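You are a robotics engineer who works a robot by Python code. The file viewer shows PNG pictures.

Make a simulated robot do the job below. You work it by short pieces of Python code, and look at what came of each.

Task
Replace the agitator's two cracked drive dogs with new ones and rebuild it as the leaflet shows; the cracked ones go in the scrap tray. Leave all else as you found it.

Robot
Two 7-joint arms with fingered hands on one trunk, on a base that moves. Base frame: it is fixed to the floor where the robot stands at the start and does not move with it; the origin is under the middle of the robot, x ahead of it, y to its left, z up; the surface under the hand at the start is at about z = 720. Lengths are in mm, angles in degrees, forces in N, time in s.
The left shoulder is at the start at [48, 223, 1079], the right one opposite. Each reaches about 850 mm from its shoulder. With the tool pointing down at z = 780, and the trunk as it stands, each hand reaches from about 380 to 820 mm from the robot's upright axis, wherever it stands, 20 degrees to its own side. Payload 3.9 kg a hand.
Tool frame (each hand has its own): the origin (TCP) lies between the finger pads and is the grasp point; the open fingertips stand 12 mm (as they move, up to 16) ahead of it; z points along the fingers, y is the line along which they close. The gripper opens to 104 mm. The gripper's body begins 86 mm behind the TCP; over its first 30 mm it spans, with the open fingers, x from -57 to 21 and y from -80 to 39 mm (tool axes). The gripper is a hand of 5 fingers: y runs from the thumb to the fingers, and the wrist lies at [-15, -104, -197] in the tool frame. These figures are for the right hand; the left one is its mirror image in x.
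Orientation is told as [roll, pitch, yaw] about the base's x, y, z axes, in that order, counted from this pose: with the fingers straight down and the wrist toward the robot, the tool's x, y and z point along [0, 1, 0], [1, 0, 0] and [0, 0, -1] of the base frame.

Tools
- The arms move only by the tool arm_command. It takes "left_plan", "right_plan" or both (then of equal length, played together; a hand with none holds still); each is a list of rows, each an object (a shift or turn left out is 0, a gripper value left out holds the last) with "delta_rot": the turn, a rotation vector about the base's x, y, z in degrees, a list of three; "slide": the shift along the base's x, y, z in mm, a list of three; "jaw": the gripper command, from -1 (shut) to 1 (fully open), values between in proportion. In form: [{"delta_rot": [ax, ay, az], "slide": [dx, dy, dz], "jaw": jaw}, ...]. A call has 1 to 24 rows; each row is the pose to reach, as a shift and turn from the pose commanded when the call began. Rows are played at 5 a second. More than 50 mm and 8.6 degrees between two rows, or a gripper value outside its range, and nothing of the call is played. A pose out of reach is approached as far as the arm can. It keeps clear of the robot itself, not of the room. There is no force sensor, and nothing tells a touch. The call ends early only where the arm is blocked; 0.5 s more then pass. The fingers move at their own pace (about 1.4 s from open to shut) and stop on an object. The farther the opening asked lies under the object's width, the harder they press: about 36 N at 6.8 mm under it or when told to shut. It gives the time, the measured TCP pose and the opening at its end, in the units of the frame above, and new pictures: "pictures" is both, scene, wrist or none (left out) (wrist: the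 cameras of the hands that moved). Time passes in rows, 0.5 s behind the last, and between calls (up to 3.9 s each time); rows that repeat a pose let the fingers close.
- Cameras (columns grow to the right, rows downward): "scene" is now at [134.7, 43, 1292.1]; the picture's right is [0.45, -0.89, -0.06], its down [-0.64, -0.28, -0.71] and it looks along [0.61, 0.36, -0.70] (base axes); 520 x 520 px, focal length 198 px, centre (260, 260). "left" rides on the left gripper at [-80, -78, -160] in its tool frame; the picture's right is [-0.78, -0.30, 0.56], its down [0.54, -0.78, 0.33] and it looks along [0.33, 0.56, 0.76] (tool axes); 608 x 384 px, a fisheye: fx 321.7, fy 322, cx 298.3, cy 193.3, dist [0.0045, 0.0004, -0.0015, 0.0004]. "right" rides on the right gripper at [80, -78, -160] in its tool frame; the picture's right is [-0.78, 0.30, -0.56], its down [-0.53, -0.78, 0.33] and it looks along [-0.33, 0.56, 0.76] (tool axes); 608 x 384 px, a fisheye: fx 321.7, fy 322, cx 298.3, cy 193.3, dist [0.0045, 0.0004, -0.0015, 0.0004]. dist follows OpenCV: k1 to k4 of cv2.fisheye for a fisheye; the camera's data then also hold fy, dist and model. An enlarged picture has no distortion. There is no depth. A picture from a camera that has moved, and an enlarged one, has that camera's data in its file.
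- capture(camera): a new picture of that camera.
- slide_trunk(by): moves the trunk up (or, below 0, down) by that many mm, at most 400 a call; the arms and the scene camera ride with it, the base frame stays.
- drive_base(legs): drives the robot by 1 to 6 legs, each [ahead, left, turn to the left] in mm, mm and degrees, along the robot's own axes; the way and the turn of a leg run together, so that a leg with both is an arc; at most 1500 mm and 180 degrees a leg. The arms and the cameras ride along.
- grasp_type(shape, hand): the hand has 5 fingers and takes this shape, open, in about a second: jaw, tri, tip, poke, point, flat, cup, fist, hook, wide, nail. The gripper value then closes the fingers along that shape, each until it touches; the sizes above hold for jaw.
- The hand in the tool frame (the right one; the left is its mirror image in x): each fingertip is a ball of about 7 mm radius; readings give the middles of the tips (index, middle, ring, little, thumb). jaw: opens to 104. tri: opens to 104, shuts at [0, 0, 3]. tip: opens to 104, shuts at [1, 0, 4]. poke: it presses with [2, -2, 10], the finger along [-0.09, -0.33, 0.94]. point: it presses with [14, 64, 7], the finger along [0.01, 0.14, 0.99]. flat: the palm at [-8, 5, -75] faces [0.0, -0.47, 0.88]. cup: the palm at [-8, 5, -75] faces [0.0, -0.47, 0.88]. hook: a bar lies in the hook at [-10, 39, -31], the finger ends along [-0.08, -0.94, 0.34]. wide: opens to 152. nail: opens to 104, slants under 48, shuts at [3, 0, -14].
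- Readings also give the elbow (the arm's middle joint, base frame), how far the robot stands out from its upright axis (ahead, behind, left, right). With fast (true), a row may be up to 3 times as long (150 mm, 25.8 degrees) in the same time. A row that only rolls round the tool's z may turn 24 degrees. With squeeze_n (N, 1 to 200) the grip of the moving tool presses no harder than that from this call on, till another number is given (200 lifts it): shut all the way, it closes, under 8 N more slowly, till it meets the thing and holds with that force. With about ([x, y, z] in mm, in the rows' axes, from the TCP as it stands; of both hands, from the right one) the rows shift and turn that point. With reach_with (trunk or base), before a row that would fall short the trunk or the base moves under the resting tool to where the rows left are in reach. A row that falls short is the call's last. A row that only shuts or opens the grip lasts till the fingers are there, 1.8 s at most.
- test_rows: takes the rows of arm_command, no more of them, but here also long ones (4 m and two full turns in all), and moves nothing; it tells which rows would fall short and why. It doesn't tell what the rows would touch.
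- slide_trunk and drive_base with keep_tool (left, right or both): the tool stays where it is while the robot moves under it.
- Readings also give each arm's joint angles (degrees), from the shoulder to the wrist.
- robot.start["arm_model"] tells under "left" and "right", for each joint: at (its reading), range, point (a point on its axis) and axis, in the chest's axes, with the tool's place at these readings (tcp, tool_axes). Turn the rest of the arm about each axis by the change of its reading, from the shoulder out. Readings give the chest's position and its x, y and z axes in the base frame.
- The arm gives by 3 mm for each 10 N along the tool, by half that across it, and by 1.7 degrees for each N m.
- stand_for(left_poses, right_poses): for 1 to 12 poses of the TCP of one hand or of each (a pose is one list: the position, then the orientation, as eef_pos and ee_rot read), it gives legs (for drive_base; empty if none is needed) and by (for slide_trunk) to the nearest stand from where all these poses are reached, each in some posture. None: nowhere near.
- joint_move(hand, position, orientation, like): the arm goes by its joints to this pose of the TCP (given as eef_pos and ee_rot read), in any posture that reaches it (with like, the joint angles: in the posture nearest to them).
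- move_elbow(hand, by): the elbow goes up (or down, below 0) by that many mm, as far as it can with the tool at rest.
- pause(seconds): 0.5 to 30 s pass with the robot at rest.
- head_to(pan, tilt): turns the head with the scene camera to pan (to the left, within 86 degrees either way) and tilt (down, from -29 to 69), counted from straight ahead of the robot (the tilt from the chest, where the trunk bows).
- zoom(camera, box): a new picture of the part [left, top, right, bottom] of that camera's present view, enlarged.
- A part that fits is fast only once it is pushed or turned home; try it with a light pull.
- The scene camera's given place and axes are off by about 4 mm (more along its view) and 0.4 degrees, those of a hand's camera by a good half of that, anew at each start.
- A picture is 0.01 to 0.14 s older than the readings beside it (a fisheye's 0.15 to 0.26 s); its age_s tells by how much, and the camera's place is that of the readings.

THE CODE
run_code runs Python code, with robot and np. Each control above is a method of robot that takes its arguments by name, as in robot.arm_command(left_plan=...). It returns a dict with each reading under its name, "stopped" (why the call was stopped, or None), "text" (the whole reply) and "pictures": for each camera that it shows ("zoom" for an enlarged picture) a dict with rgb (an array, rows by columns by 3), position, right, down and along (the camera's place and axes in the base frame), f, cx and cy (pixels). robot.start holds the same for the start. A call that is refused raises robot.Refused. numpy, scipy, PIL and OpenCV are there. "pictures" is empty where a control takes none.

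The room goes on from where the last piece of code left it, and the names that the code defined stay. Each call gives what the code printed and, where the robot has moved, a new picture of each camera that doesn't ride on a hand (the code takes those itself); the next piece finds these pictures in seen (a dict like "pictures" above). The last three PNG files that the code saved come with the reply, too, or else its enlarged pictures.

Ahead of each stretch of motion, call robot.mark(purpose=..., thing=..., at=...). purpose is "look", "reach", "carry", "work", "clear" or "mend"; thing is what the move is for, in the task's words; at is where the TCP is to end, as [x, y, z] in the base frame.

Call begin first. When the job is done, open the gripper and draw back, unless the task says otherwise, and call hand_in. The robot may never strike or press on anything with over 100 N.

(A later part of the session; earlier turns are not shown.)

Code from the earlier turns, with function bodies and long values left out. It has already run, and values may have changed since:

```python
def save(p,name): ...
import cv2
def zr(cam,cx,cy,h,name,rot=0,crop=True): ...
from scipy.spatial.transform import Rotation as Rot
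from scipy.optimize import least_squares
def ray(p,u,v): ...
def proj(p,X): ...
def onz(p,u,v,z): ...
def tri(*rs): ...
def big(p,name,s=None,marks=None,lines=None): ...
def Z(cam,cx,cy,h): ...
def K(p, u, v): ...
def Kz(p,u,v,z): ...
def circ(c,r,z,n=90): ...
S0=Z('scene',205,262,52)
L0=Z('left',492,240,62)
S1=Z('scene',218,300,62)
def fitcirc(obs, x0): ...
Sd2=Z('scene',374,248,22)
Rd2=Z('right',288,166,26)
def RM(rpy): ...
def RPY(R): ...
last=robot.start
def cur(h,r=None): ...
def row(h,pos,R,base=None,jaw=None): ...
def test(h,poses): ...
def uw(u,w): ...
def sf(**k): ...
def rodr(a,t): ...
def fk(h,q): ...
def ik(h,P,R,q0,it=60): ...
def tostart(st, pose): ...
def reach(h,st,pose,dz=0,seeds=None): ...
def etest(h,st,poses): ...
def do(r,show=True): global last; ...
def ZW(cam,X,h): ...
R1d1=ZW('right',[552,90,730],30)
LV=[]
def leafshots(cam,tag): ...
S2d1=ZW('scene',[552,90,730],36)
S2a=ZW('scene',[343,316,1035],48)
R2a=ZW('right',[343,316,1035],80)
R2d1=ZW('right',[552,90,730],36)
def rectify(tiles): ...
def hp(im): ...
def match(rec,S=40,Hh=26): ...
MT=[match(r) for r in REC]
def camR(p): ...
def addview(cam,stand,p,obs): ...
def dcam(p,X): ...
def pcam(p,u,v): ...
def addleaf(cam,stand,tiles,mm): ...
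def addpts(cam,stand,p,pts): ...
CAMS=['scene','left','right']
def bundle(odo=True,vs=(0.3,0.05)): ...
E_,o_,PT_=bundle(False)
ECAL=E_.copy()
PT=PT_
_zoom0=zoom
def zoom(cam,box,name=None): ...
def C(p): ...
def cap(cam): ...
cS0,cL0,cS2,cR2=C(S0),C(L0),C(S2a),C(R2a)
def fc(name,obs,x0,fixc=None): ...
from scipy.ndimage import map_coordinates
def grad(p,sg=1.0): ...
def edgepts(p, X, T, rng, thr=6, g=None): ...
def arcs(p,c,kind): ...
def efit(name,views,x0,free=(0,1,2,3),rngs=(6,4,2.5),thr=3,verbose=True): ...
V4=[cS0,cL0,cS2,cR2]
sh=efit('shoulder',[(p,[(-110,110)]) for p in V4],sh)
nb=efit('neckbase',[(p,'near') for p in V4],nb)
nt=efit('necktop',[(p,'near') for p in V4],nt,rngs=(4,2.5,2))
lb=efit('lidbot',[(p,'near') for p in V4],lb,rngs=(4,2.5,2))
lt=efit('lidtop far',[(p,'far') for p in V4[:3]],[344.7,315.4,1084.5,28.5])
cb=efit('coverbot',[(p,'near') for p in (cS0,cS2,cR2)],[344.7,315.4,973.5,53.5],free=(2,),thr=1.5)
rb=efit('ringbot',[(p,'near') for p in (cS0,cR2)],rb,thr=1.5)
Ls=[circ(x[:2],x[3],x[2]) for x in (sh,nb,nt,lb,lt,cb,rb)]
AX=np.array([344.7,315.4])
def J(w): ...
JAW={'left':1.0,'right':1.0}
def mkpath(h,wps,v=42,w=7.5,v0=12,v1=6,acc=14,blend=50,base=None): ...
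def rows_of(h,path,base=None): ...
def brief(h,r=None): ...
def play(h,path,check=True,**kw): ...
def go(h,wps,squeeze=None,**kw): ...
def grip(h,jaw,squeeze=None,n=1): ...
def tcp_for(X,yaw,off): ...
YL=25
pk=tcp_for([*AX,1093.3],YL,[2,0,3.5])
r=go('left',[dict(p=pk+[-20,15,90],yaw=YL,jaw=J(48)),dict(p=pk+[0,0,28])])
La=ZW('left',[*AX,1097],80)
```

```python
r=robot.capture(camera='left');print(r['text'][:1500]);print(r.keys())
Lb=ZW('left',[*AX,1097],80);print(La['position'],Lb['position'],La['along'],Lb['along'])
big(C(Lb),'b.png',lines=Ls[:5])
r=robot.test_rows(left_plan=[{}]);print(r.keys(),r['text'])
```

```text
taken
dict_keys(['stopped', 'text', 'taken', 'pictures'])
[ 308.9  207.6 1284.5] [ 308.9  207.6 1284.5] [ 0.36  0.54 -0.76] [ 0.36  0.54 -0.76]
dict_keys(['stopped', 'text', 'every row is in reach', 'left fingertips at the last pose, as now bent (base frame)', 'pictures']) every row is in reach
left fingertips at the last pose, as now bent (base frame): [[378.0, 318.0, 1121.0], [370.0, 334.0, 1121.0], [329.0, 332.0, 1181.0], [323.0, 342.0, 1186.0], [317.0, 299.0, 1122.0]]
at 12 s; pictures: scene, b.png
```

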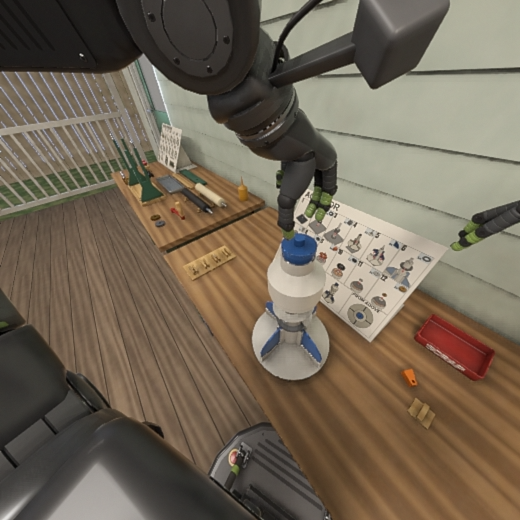

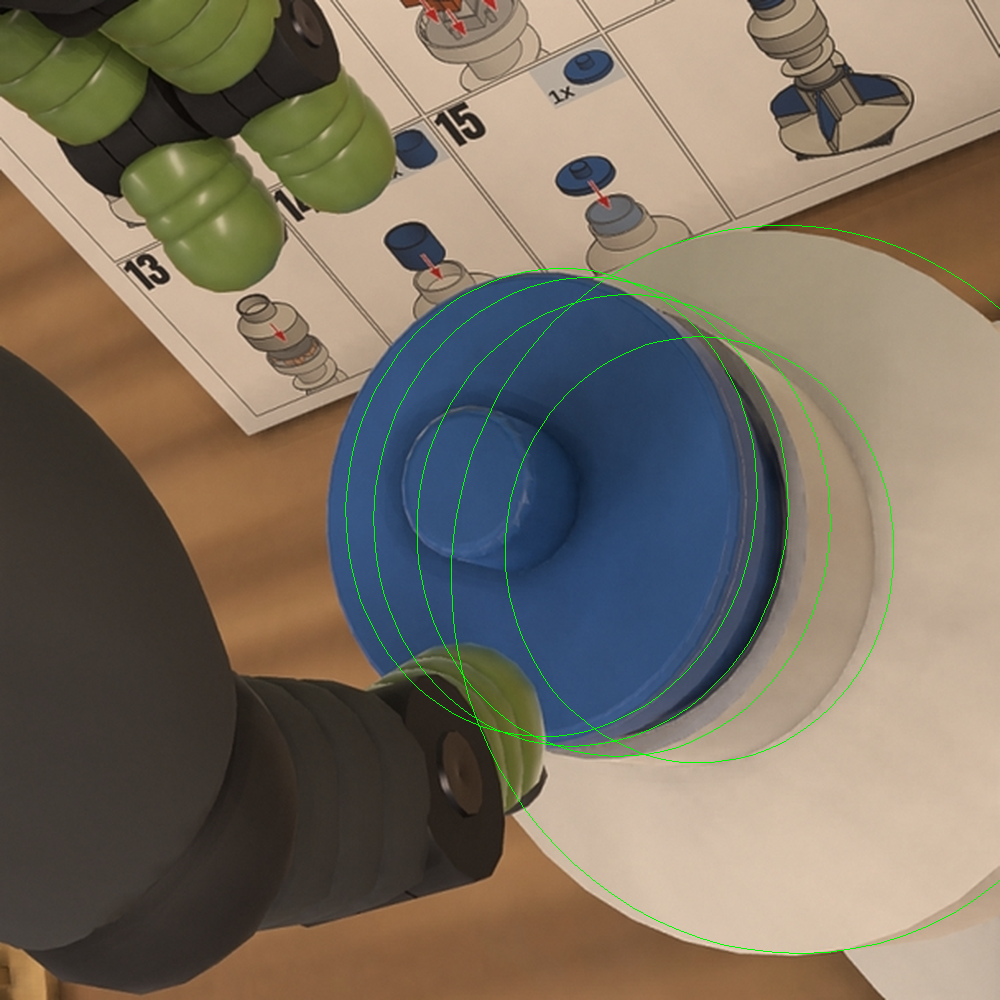

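```python
print(last['chest position'],last['chest axes'],last['left_elbow'])
def settle(t=0.5):
    r=do(robot.pause(seconds=t),False);return r
r=settle();brief('left');print(last['chest position'],last['chest axes'],last['left_elbow'],cur('left')[0]-(pk+[0,0,28]));brief('right')
Lb=ZW('left',[*AX,1097],80)
big(C(Lb),'b.png',lines=Ls[:5])
print(efit('lidtop far',[(C(Lb),[(150,270)])],lt,free=(0,1),rngs=(12,5,3)),lt)
```

```text
[140.2, -13.8, 1087.3] [[0.7411, 0.659, -0.1281], [-0.6644, 0.7473, 0.0004], [0.096, 0.0849, 0.9918]] [-41.7, 387.3, 1328.4]
left [344.8, 313.0, 1126.9] [0.1, -0.1, 25.3] w 48.4 q [-10.7, 140.4, 59.5, 121.3, 114.6, -62.7, 56.2] t 13.0 stopped None
[140.3, -13.7, 1087.2] [[0.7411, 0.659, -0.1282], [-0.6645, 0.7473, 0.0003], [0.096, 0.0849, 0.9918]] [-40.8, 385.5, 1328.7] [-0.75 -0.59  2.1 ]
right [565.2, 155.1, 1078.9] [-0.2, -0.1, 88.7] w 103.7 q [106.9, 53.3, -63.2, 112.7, 99.0, -83.5, 16.6] t 13.0 stopped None
lidtop far [ 344.41  315.94 1084.25   28.35] n [34] med px 0.24
[ 344.41  315.94 1084.25   28.35] [ 344.55  315.14 1084.25   28.35]
at 13 s; pictures: scene, b.png
```

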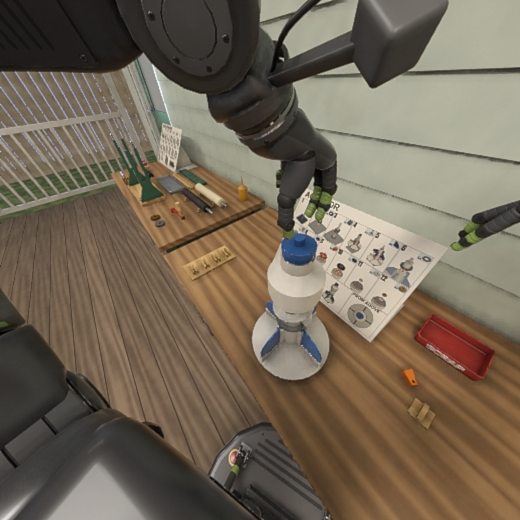

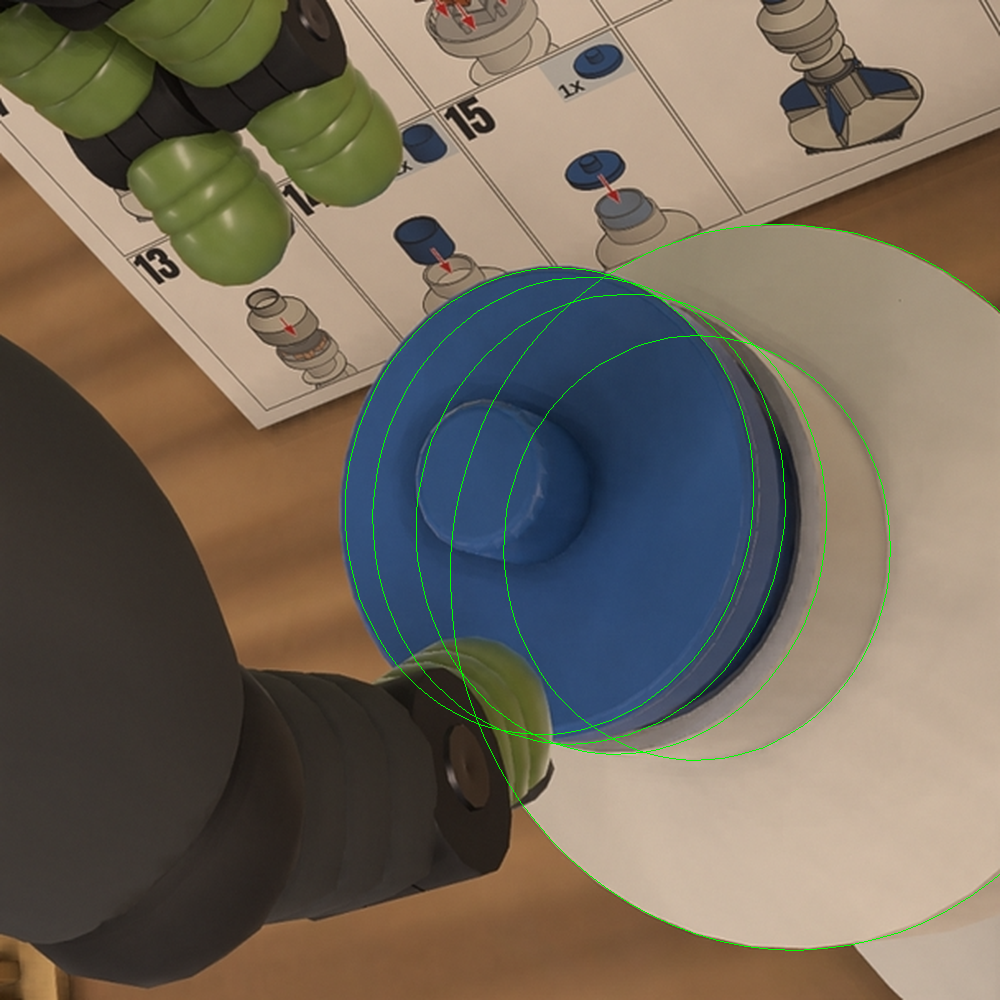

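```python
print(leafshots('left','s3'))
pk=tcp_for([*AX,1092.8],YL,[0.4,-0.5,3.8]);print(pk)
r=go('left',[dict(p=pk,yaw=YL,jaw=J(36))],v=14,v0=8,v1=3)
```

```text
6
[ 345.32  315.25 1096.6 ]
left [347.1, 316.0, 1096.2] [0.0, 0.0, 24.7] w 33.0 q [-12.2, 140.3, 56.9, 125.3, 110.1, -58.5, 59.5] t 14.0 stopped None
  rows 3 err [ 1.78  0.75 -0.4 ] [ 0.   0.  -0.3]
at 14 s; pictures: scene, 210_zoom.png, 211_zoom.png, 212_zoom.png
```

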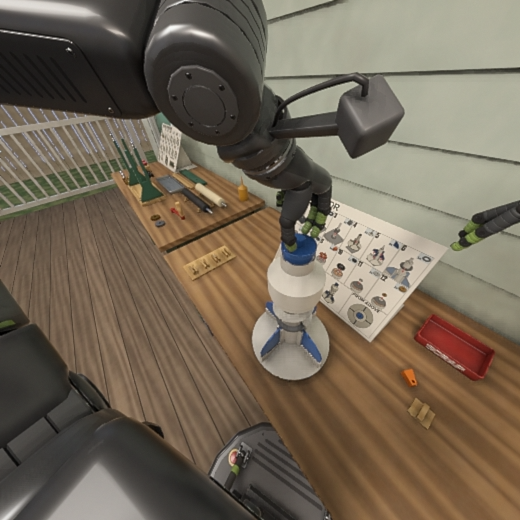

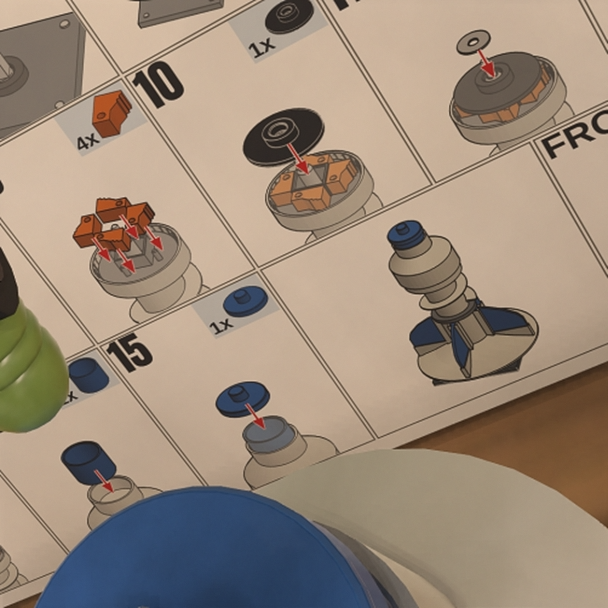

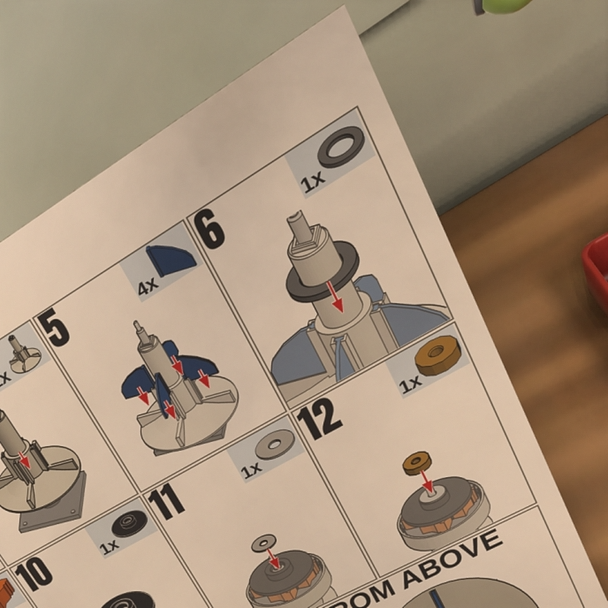

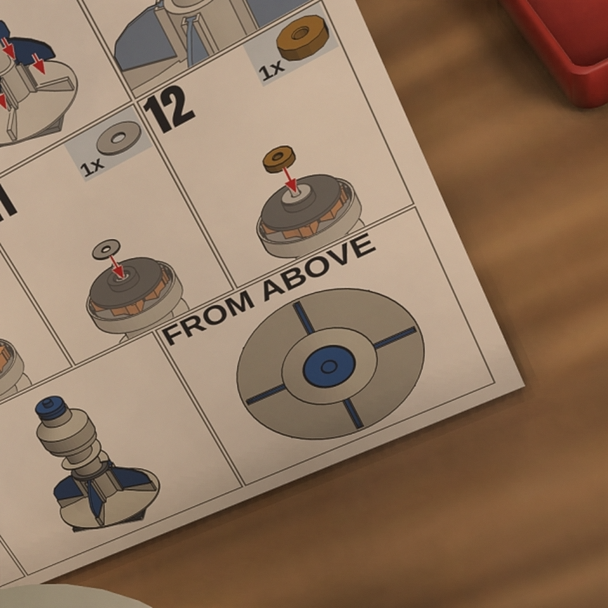

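```python
def shut(h,target=None,R=None,squeeze=10,jaw=-1,gain=1.0):
    p,Rc=cur(h);rows=[]
    if target is not None:
        rw=row(h,p+gain*(np.array(target)-p),R if R is not None else Rc);rows=[dict(rw),dict(rw,jaw=jaw)]
    else: rows=[{'jaw':jaw}]
    r=do(robot.arm_command(**{h+'_plan':rows},squeeze_n=squeeze),False);JAW[h]=jaw;brief(h);print('  tips',r[h+'_fingertips']);return r
r=shut('left',pk,gain=0.8)
G_lid=cur('left')
La=ZW('left',[*AX,1090],70);big(C(La),'a.png',lines=Ls[3:5]);LidRef=La
Sa=ZW('scene',[*AX,1090],30);big(C(Sa),'b.png',lines=Ls[3:5])
```

```text
left [346.1, 313.3, 1096.3] [-0.1, 0.1, 24.7] w 13.1 q [-12.2, 140.2, 57.0, 125.3, 110.4, -58.7, 59.4] t 15.5 stopped None
  tips [[-9.0, 13.6, 3.7], [8.4, 13.4, 3.6], [25.1, -8.0, -55.2], [36.2, -7.7, -62.4], [0.3, -17.9, 4.2]]
at 15 s; pictures: scene, a.png, b.png
```

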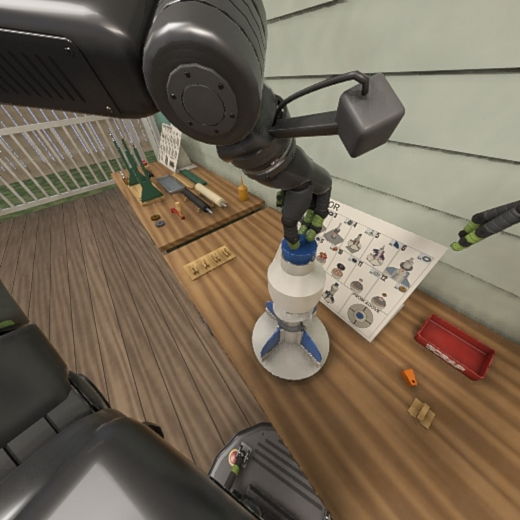

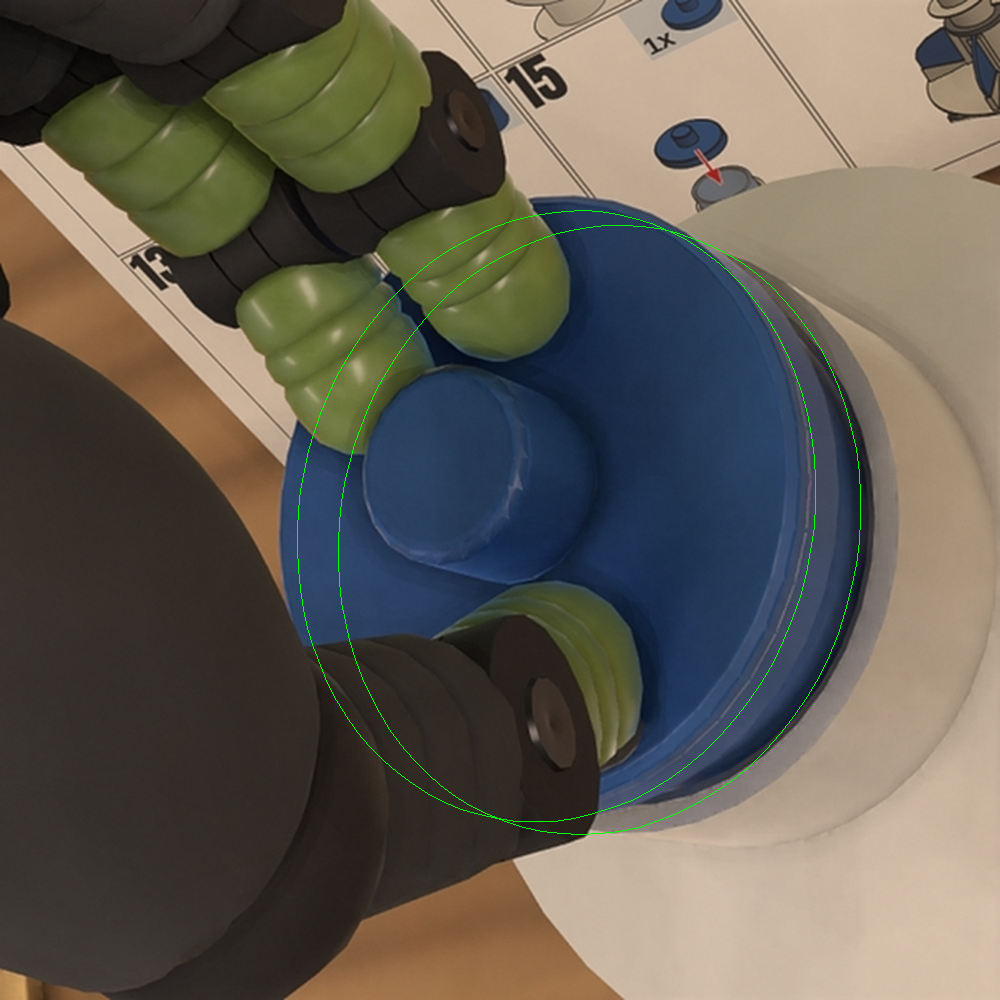

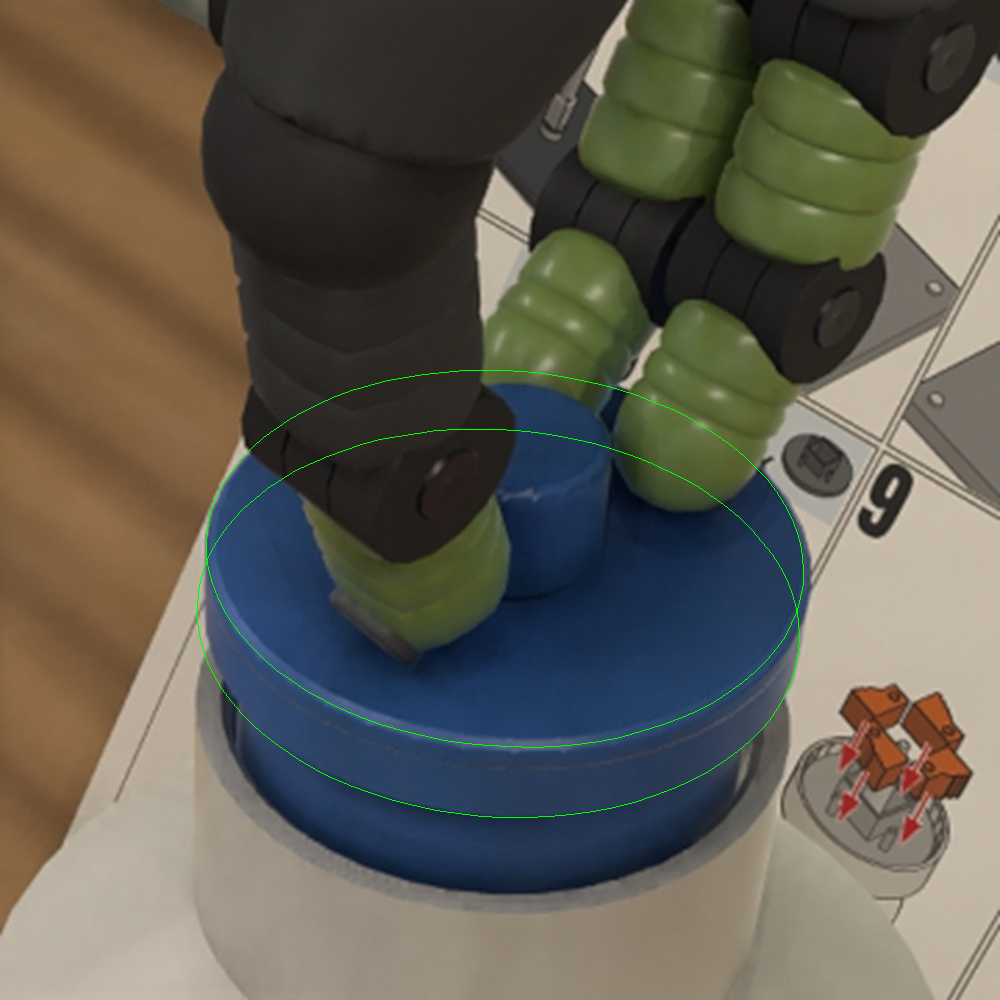

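```python
r=settle();brief('left');print(r['left_fingertips'])
def tips(h,r=None):
    p,R=cur(h,r);return p+np.array((r or last)[h+'_fingertips'])@R.T
def ball(p,X,rad=7):
    d=X-p['position'];d/=np.linalg.norm(d);a=np.cross(d,[0,0,1.]);a/=np.linalg.norm(a);b=np.cross(d,a);t=np.linspace(0,2*np.pi,40)
    return X+rad*(np.cos(t)[:,None]*a+np.sin(t)[:,None]*b)
def balls(p,h): return [ball(p,X) for X in tips(h)[[0,1,4]]]
La=ZW('left',[*AX,1090],70);big(C(La),'a.png',lines=Ls[3:5]+balls(C(La),'left'));LidRef=La
Sa=ZW('scene',[*AX,1090],30);big(C(Sa),'b.png',lines=Ls[3:5]+balls(C(Sa),'left'))
```

```text
left [345.7, 312.9, 1096.3] [-0.1, 0.0, 24.7] w 7.9 q [-12.1, 140.2, 57.0, 125.4, 110.4, -58.7, 59.5] t 16.0 stopped None
[[-8.8, 10.2, 5.0], [8.4, 13.4, 3.6], [25.1, -8.0, -55.2], [36.2, -7.7, -62.4], [0.1, -15.4, 4.1]]
at 16 s; pictures: scene, a.png, b.png
```

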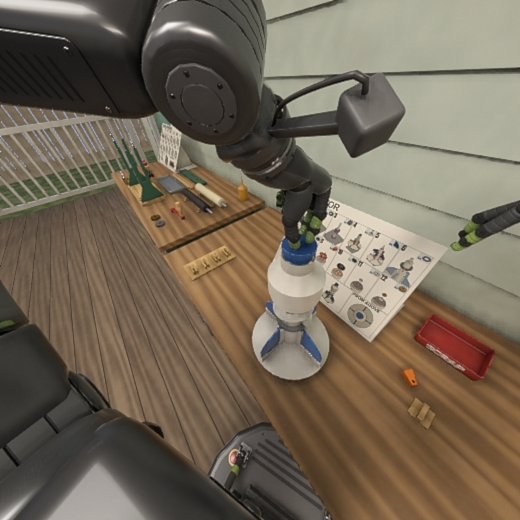

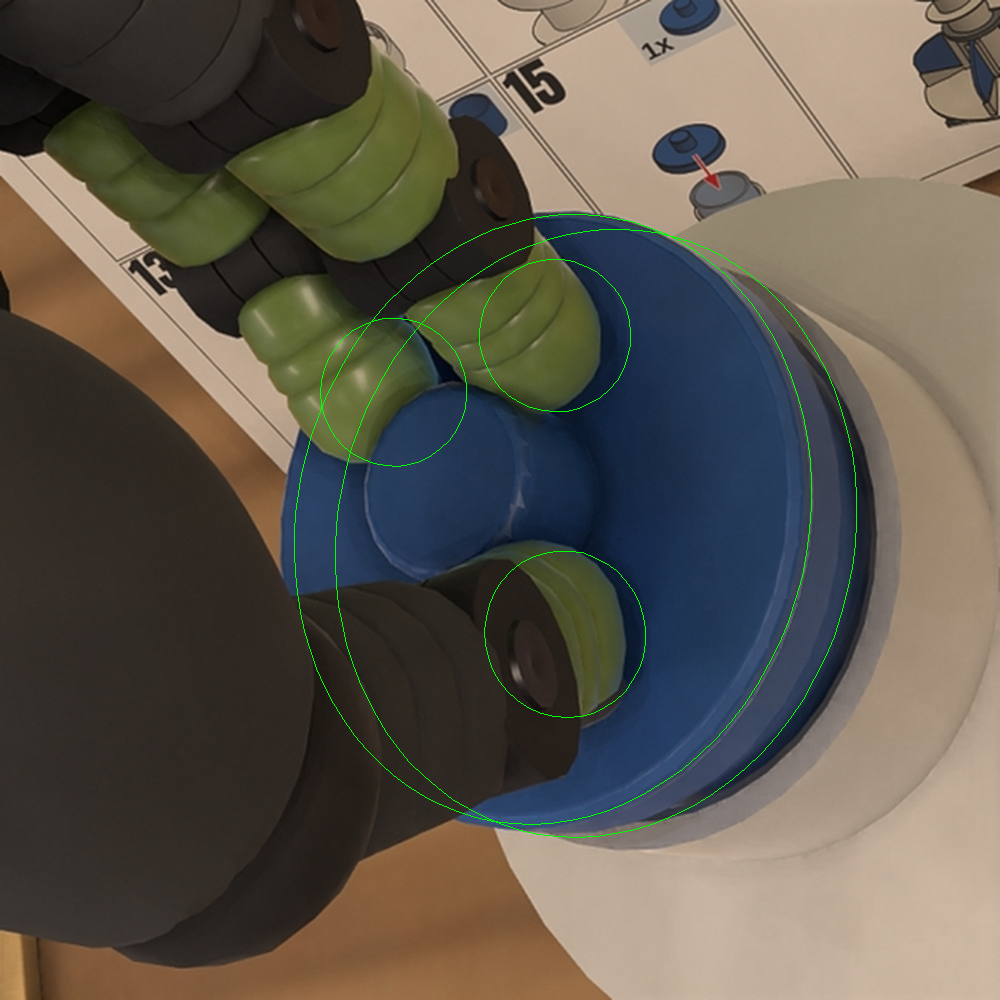

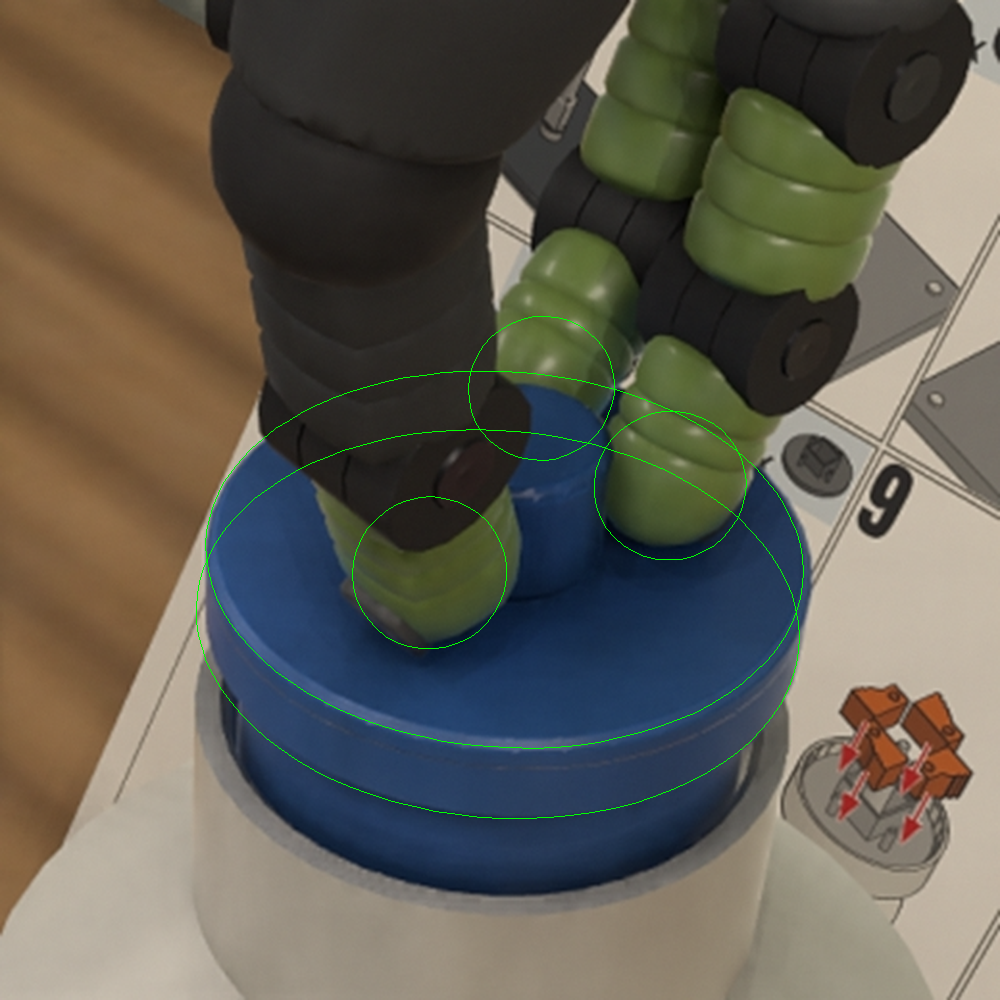

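```python
G_lid=cur('left')
leafshots('left','s4');leafshots('scene','s4');leafshots('right','s4')
def ingest():
    while len(MT)<len(LV):
        c,tag,t=LV[len(MT)];mm=match(rectify(t)) if t else {};MT.append(mm);print(c,tag,len(mm))
        if len(mm)>5: addleaf(c,1,t,mm)
ingest()
E2,o2,PT2=bundle(False,vs=(1.0,0.1))
print(PT2['knob'],PT2['Abot'])
```

```text
left s3 105
left s4 99
scene s4 79
right s4 134
scene 0 93 rms 0.13 view err [ 0.16 -0.11  0.22  0.    0.   -0.01]
left 0 139 rms 0.01 view err [-0.65  0.15  0.48  0.06  0.06 -0.03]
right 0 51 rms 0.21 view err [-0.44  0.35  0.42 -0.03  0.01  0.06]
scene 1 114 rms 0.15 view err [-0.14  0.25  0.39  0.01  0.01 -0.01]
left 1 134 rms 0.22 view err [ 0.31 -0.46 -0.32 -0.04 -0.01 -0.01]
right 1 148 rms 0.22 view err [-0.08 -0.29  0.36  0.   -0.04 -0.05]
scene 0 22 rms 0.32 view err [ 0.33 -0.38 -0.56 -0.01 -0.03  0.01]
left 0 16 rms 0.33 view err [-0.32 -0.22 -0.14  0.03 -0.01 -0.04]
right 0 21 rms 0.27 view err [ 0.27  0.24 -0.7  -0.03  0.07  0.04]
left 1 105 rms 0.16 view err [ 0.22 -0.15 -0.31 -0.05 -0.07  0.08]
left 1 99 rms 0.21 view err [ 0.42  0.11  0.32  0.01  0.04 -0.  ]
scene 1 79 rms 0.12 view err [-0.26  0.35  0.19  0.02  0.   -0.01]
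right 1 134 rms 0.2 view err [ 0.08 -0.44 -0.31  0.06  0.02 -0.06]
cost 64.6592166594618 
E [[ 0.78  1.04  4.85  0.16 -0.19 -0.1 ]
 [ 0.03 -1.79  0.11  0.04  0.01 -0.03]
 [-0.48 -0.37 -1.2  -0.    0.21 -0.05]] 
sd [[0.94 1.25 1.3  0.09 0.1  0.1 ]
 [1.04 1.   1.33 0.09 0.08 0.09]
 [1.04 1.02 1.35 0.09 0.09 0.09]] 
odo [ 0.  0. -0.] [0. 0. 0.] plane [-0.27  4.06 12.25]
[ 343.78  314.72 1097.83] [556.44 105.76 721.33]
at 16 s; pictures: 246_zoom.png, 247_zoom.png, 248_zoom.png
```

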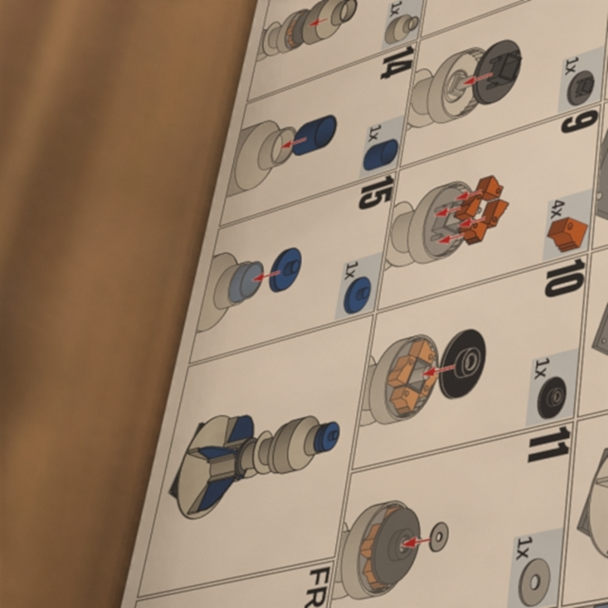

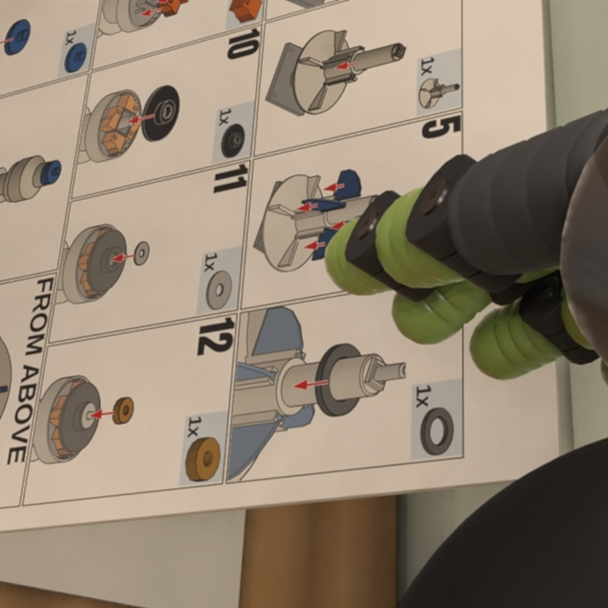

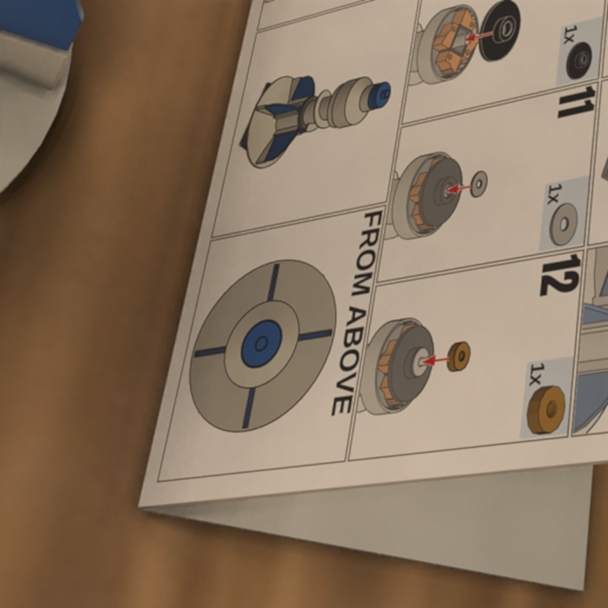

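```python
ECAL=E2.copy();PT=PT2
def W2(u,w): return uw(u,w)
LAY={'lid':W2(490,530),'cup':W2(370,540),'cover':W2(430,420)};print(LAY)
robot.mark(purpose='carry',thing='lid',at=[*LAY['lid'],741])
p0=cur('left')[0]
r=go('left',[dict(p=p0+[0,0,30],R=cur('left')[1])],v=12,v0=4,v1=6)
print(r['left_fingertips'])
La=ZW('left',[*AX,1100],90);big(C(La),'a.png')
Sa=ZW('scene',[*AX,1095],40);big(C(Sa),'b.png')
```

```text
{'lid': array([312.5 , 650.65]), 'cup': array([194.86, 624.92]), 'cover': array([287.49, 527.87])}
left [345.1, 313.4, 1127.3] [0.0, 0.0, 24.7] w 7.5 q [-10.5, 140.5, 59.0, 121.2, 115.0, -62.1, 55.4] t 17.1 stopped None
  rows 3 err [-0.6  0.5  1. ] [ 0.09  0.04 -0.  ]
[[-8.8, 10.2, 5.0], [8.4, 13.4, 3.6], [25.0, -6.5, -64.3], [37.0, -6.2, -70.5], [-0.7, -13.1, 2.5]]
at 17 s; pictures: scene, a.png, b.png
```

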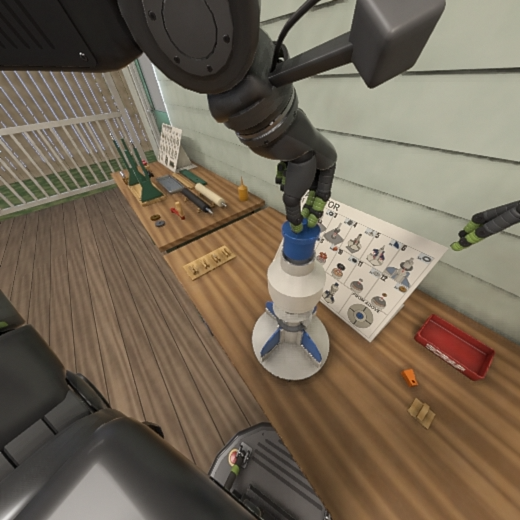

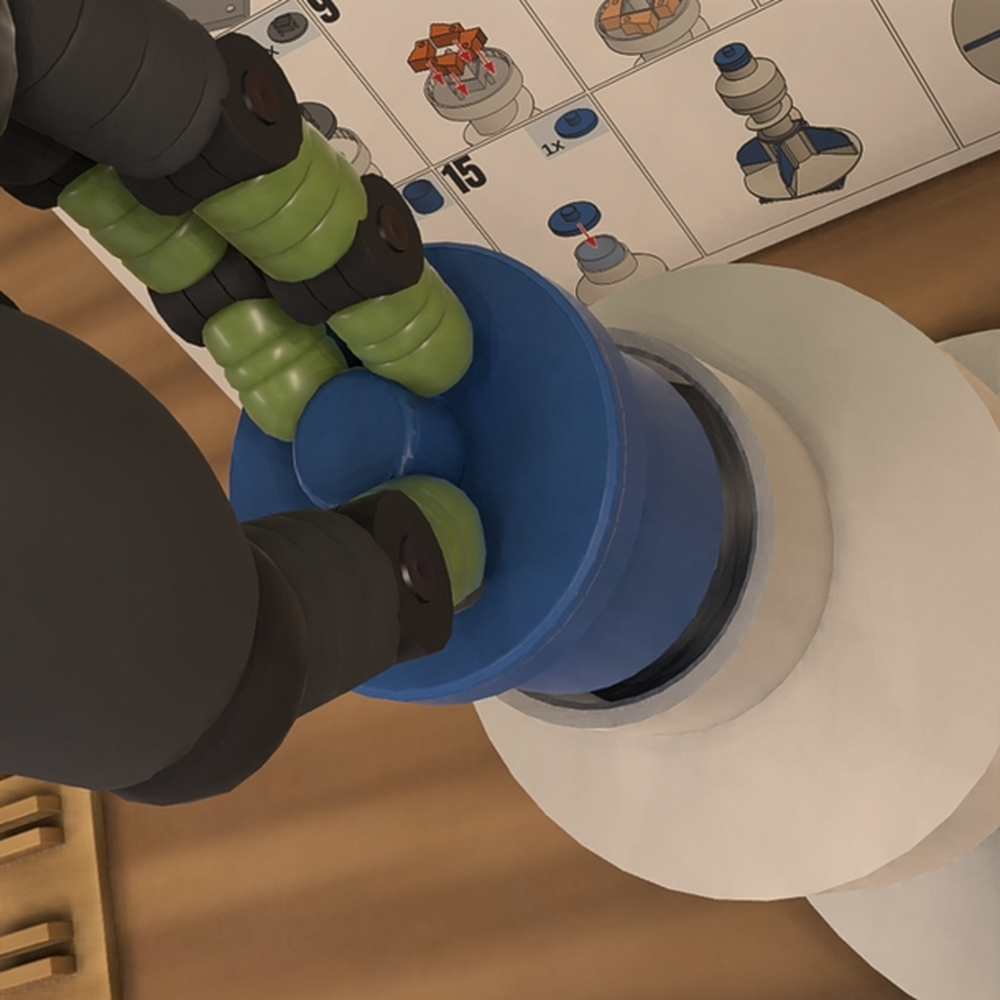

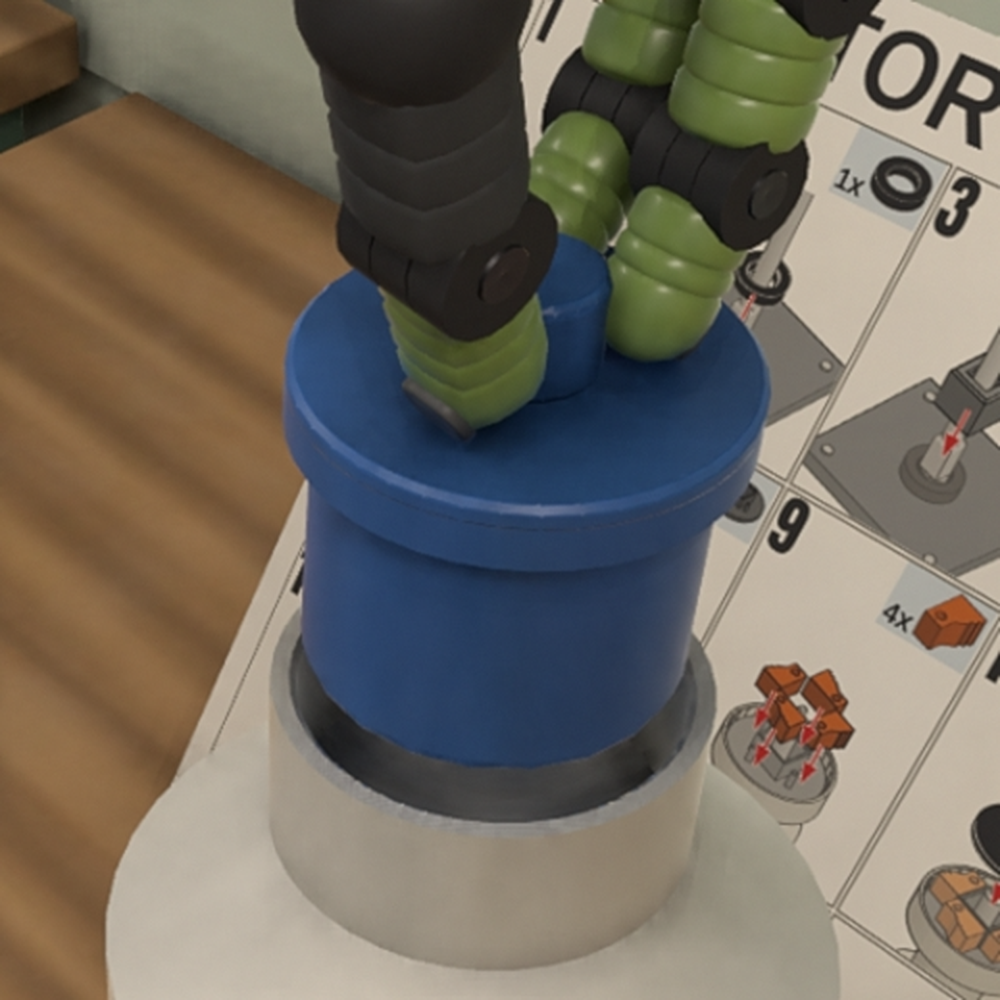

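```python
cSa=C(Sa)
lb2=fc('lid bottom',[(cSa,[(305,475),(400,548),(540,571),(650,558),(730,508)])],[345,315,1106,29.1])
x=efit('lidbot',[(cSa,'near')],[345,315,1106.8,29.14],free=(0,1),rngs=(8,4,2))
for z in (1068,1070,1072,1074):
    print(z,efit('cupbot',[(cSa,'near')],[x[0],x[1],z,25.5],free=(2,3),rngs=(8,4,2),verbose=False))
cbm=efit('cupbot',[(cSa,'near')],[x[0],x[1],1071,25.5],free=(2,3),rngs=(8,4,2))
big(cSa,'a.png',lines=[circ(x,x[3],x[2]),circ(cbm,cbm[3],cbm[2]),circ(nt,nt[3],nt[2]),circ(nt,27.2,nt[2])])
```

```text
lid bottom [ 2432.35  3550.56 -1731.09   459.72] maxres px 2.1
lidbot [ 345.39  314.99 1106.8    29.14] n [42] med px 0.25
1068 [ 345.39  314.99 1071.96   26.03]
1070 [ 345.39  314.99 1071.95   26.01]
1072 [ 345.39  314.99 1071.94   26.  ]
1074 [ 345.39  314.99 1071.94   26.  ]
cupbot [ 345.39  314.99 1071.96   26.01] n [35] med px 0.41
at 17 s; pictures: a.png
```

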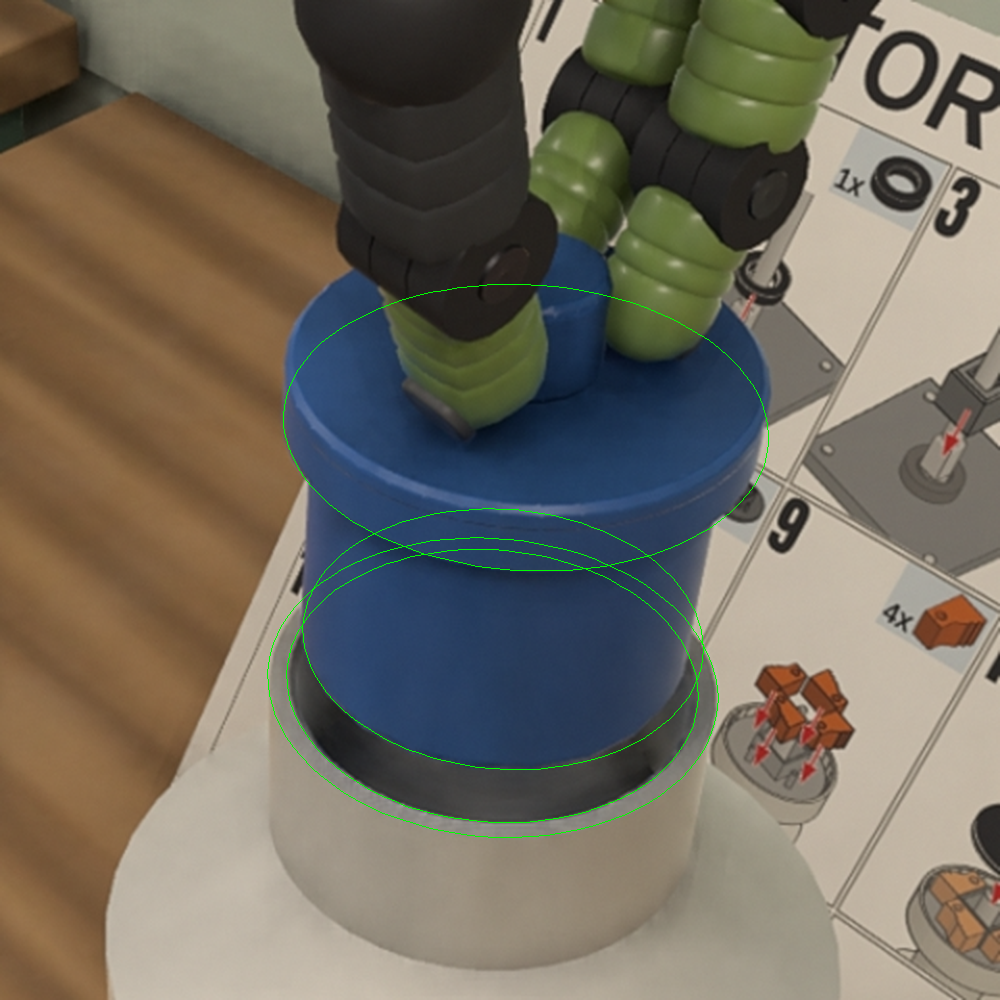

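```python
LAY={'cup':W2(400,555),'cover':W2(440,425)};print(LAY)
p0,Rg=cur('left');c=LAY['cup']
robot.mark(purpose='carry',thing='cup with lid',at=[*c,776])
m=p0[:2]+0.62*(c-p0[:2])
r=go('left',[dict(p=p0+[0,0,22],b=20),dict(p=[*m,1105],yaw=YL,b=90),dict(p=[*c,900],b=70),dict(p=[*c,786])],v0=8,v1=5,acc=10)
La=ZW('left',cur('left')[0]+[0,0,-25],90);big(C(La),'a.png')
print(r['left_fingertips'],r['left_elbow'])
```

```text
{'cup': array([219.12, 648.08]), 'cover': array([295.58, 535.59])}
left [217.9, 649.4, 784.2] [-0.2, 0.0, 25.1] w 6.8 q [-49.7, 106.9, 30.5, 94.4, 101.2, -25.0, -4.5] t 21.9 stopped None
  rows 17 err [-1.22  1.32 -1.8 ] [-0.18 -0.08  0.1 ]
[[-9.2, 9.3, 3.0], [8.4, 13.4, 3.6], [25.6, -4.0, -66.1], [36.8, -5.3, -69.9], [0.0, -13.3, 4.5]] [-113.6, 476.8, 1120.7]
at 22 s; pictures: scene, a.png
```

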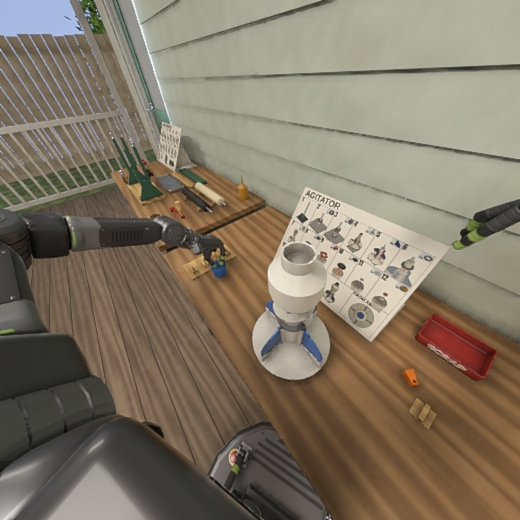

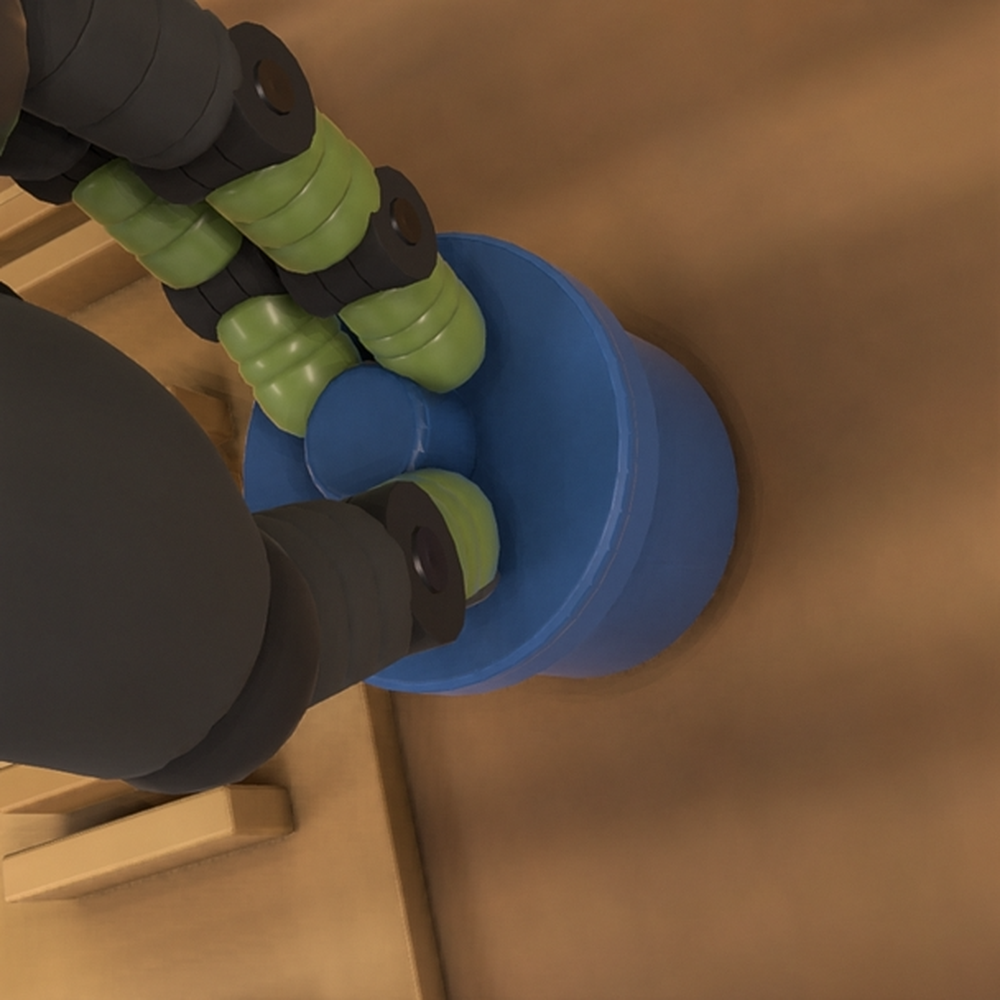

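```python
p0,Rg=cur('left')
r=go('left',[dict(p=[p0[0],p0[1],775.3],R=Rg)],v=5,v0=5,v1=2)
PUT_cup=cur('left')
robot.mark(purpose='clear',thing='cup with lid',at=(PUT_cup[0]+[0,0,40]).tolist())
r=grip('left',J(44))
CupOpen=ZW('left',PUT_cup[0]+[0,0,-25],90);big(C(CupOpen),'a.png');PUT_cup2=cur('left')
pc=tcp_for([*AX,1050],YL,[0.4,-0.5,3.8])
robot.mark(purpose='reach',thing='cover',at=pc.tolist())
p0=cur('left')[0];m=p0[:2]+0.35*(pc[:2]-p0[:2])
r=go('left',[dict(p=p0+[0,0,70],b=50,jaw=J(60)),dict(p=[*m,1120],yaw=YL,b=90,jaw=J(88)),dict(p=pc+[0,0,62],b=35),dict(p=pc+[0,0,26])],v0=8,v1=4,acc=10)
print(r['left_fingertips'],r['left_elbow'])
La=ZW('left',[*AX,1050],90);big(C(La),'b.png',lines=Ls[:3])
```

```text
left [219.6, 650.7, 776.9] [-0.2, 0.0, 25.1] w 6.5 q [-49.9, 108.2, 28.7, 93.8, 103.0, -22.9, -5.4] t 22.8 stopped None
  rows 2 err [1.7 1.3 1.6] [-0. -0.  0.]
left [218.8, 648.8, 775.9] [-0.2, -0.2, 25.1] w 47.0 q [-49.9, 108.0, 28.6, 93.9, 102.7, -22.6, -5.3] t 24.6 stopped None
  tips [[-8.1, 30.1, 3.4], [9.2, 31.5, 4.6], [25.2, -7.1, -56.9], [36.4, -8.0, -62.4], [-0.1, -31.1, 3.2]]
left [343.6, 315.1, 1078.6] [0.2, 0.2, 25.2] w 87.6 q [-14.5, 139.1, 57.9, 128.0, 106.4, -59.0, 63.0] t 29.3 stopped None
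  rows 18 err [-1.72 -0.15 -1.2 ] [0.1  0.27 0.2 ]
[[-8.5, 50.9, 4.2], [8.9, 50.6, 4.3], [25.1, -7.3, -55.1], [36.4, -8.0, -62.4], [0.0, -50.8, 2.6]] [-35.8, 402.0, 1316.4]
at 29 s; pictures: scene, a.png, b.png
```

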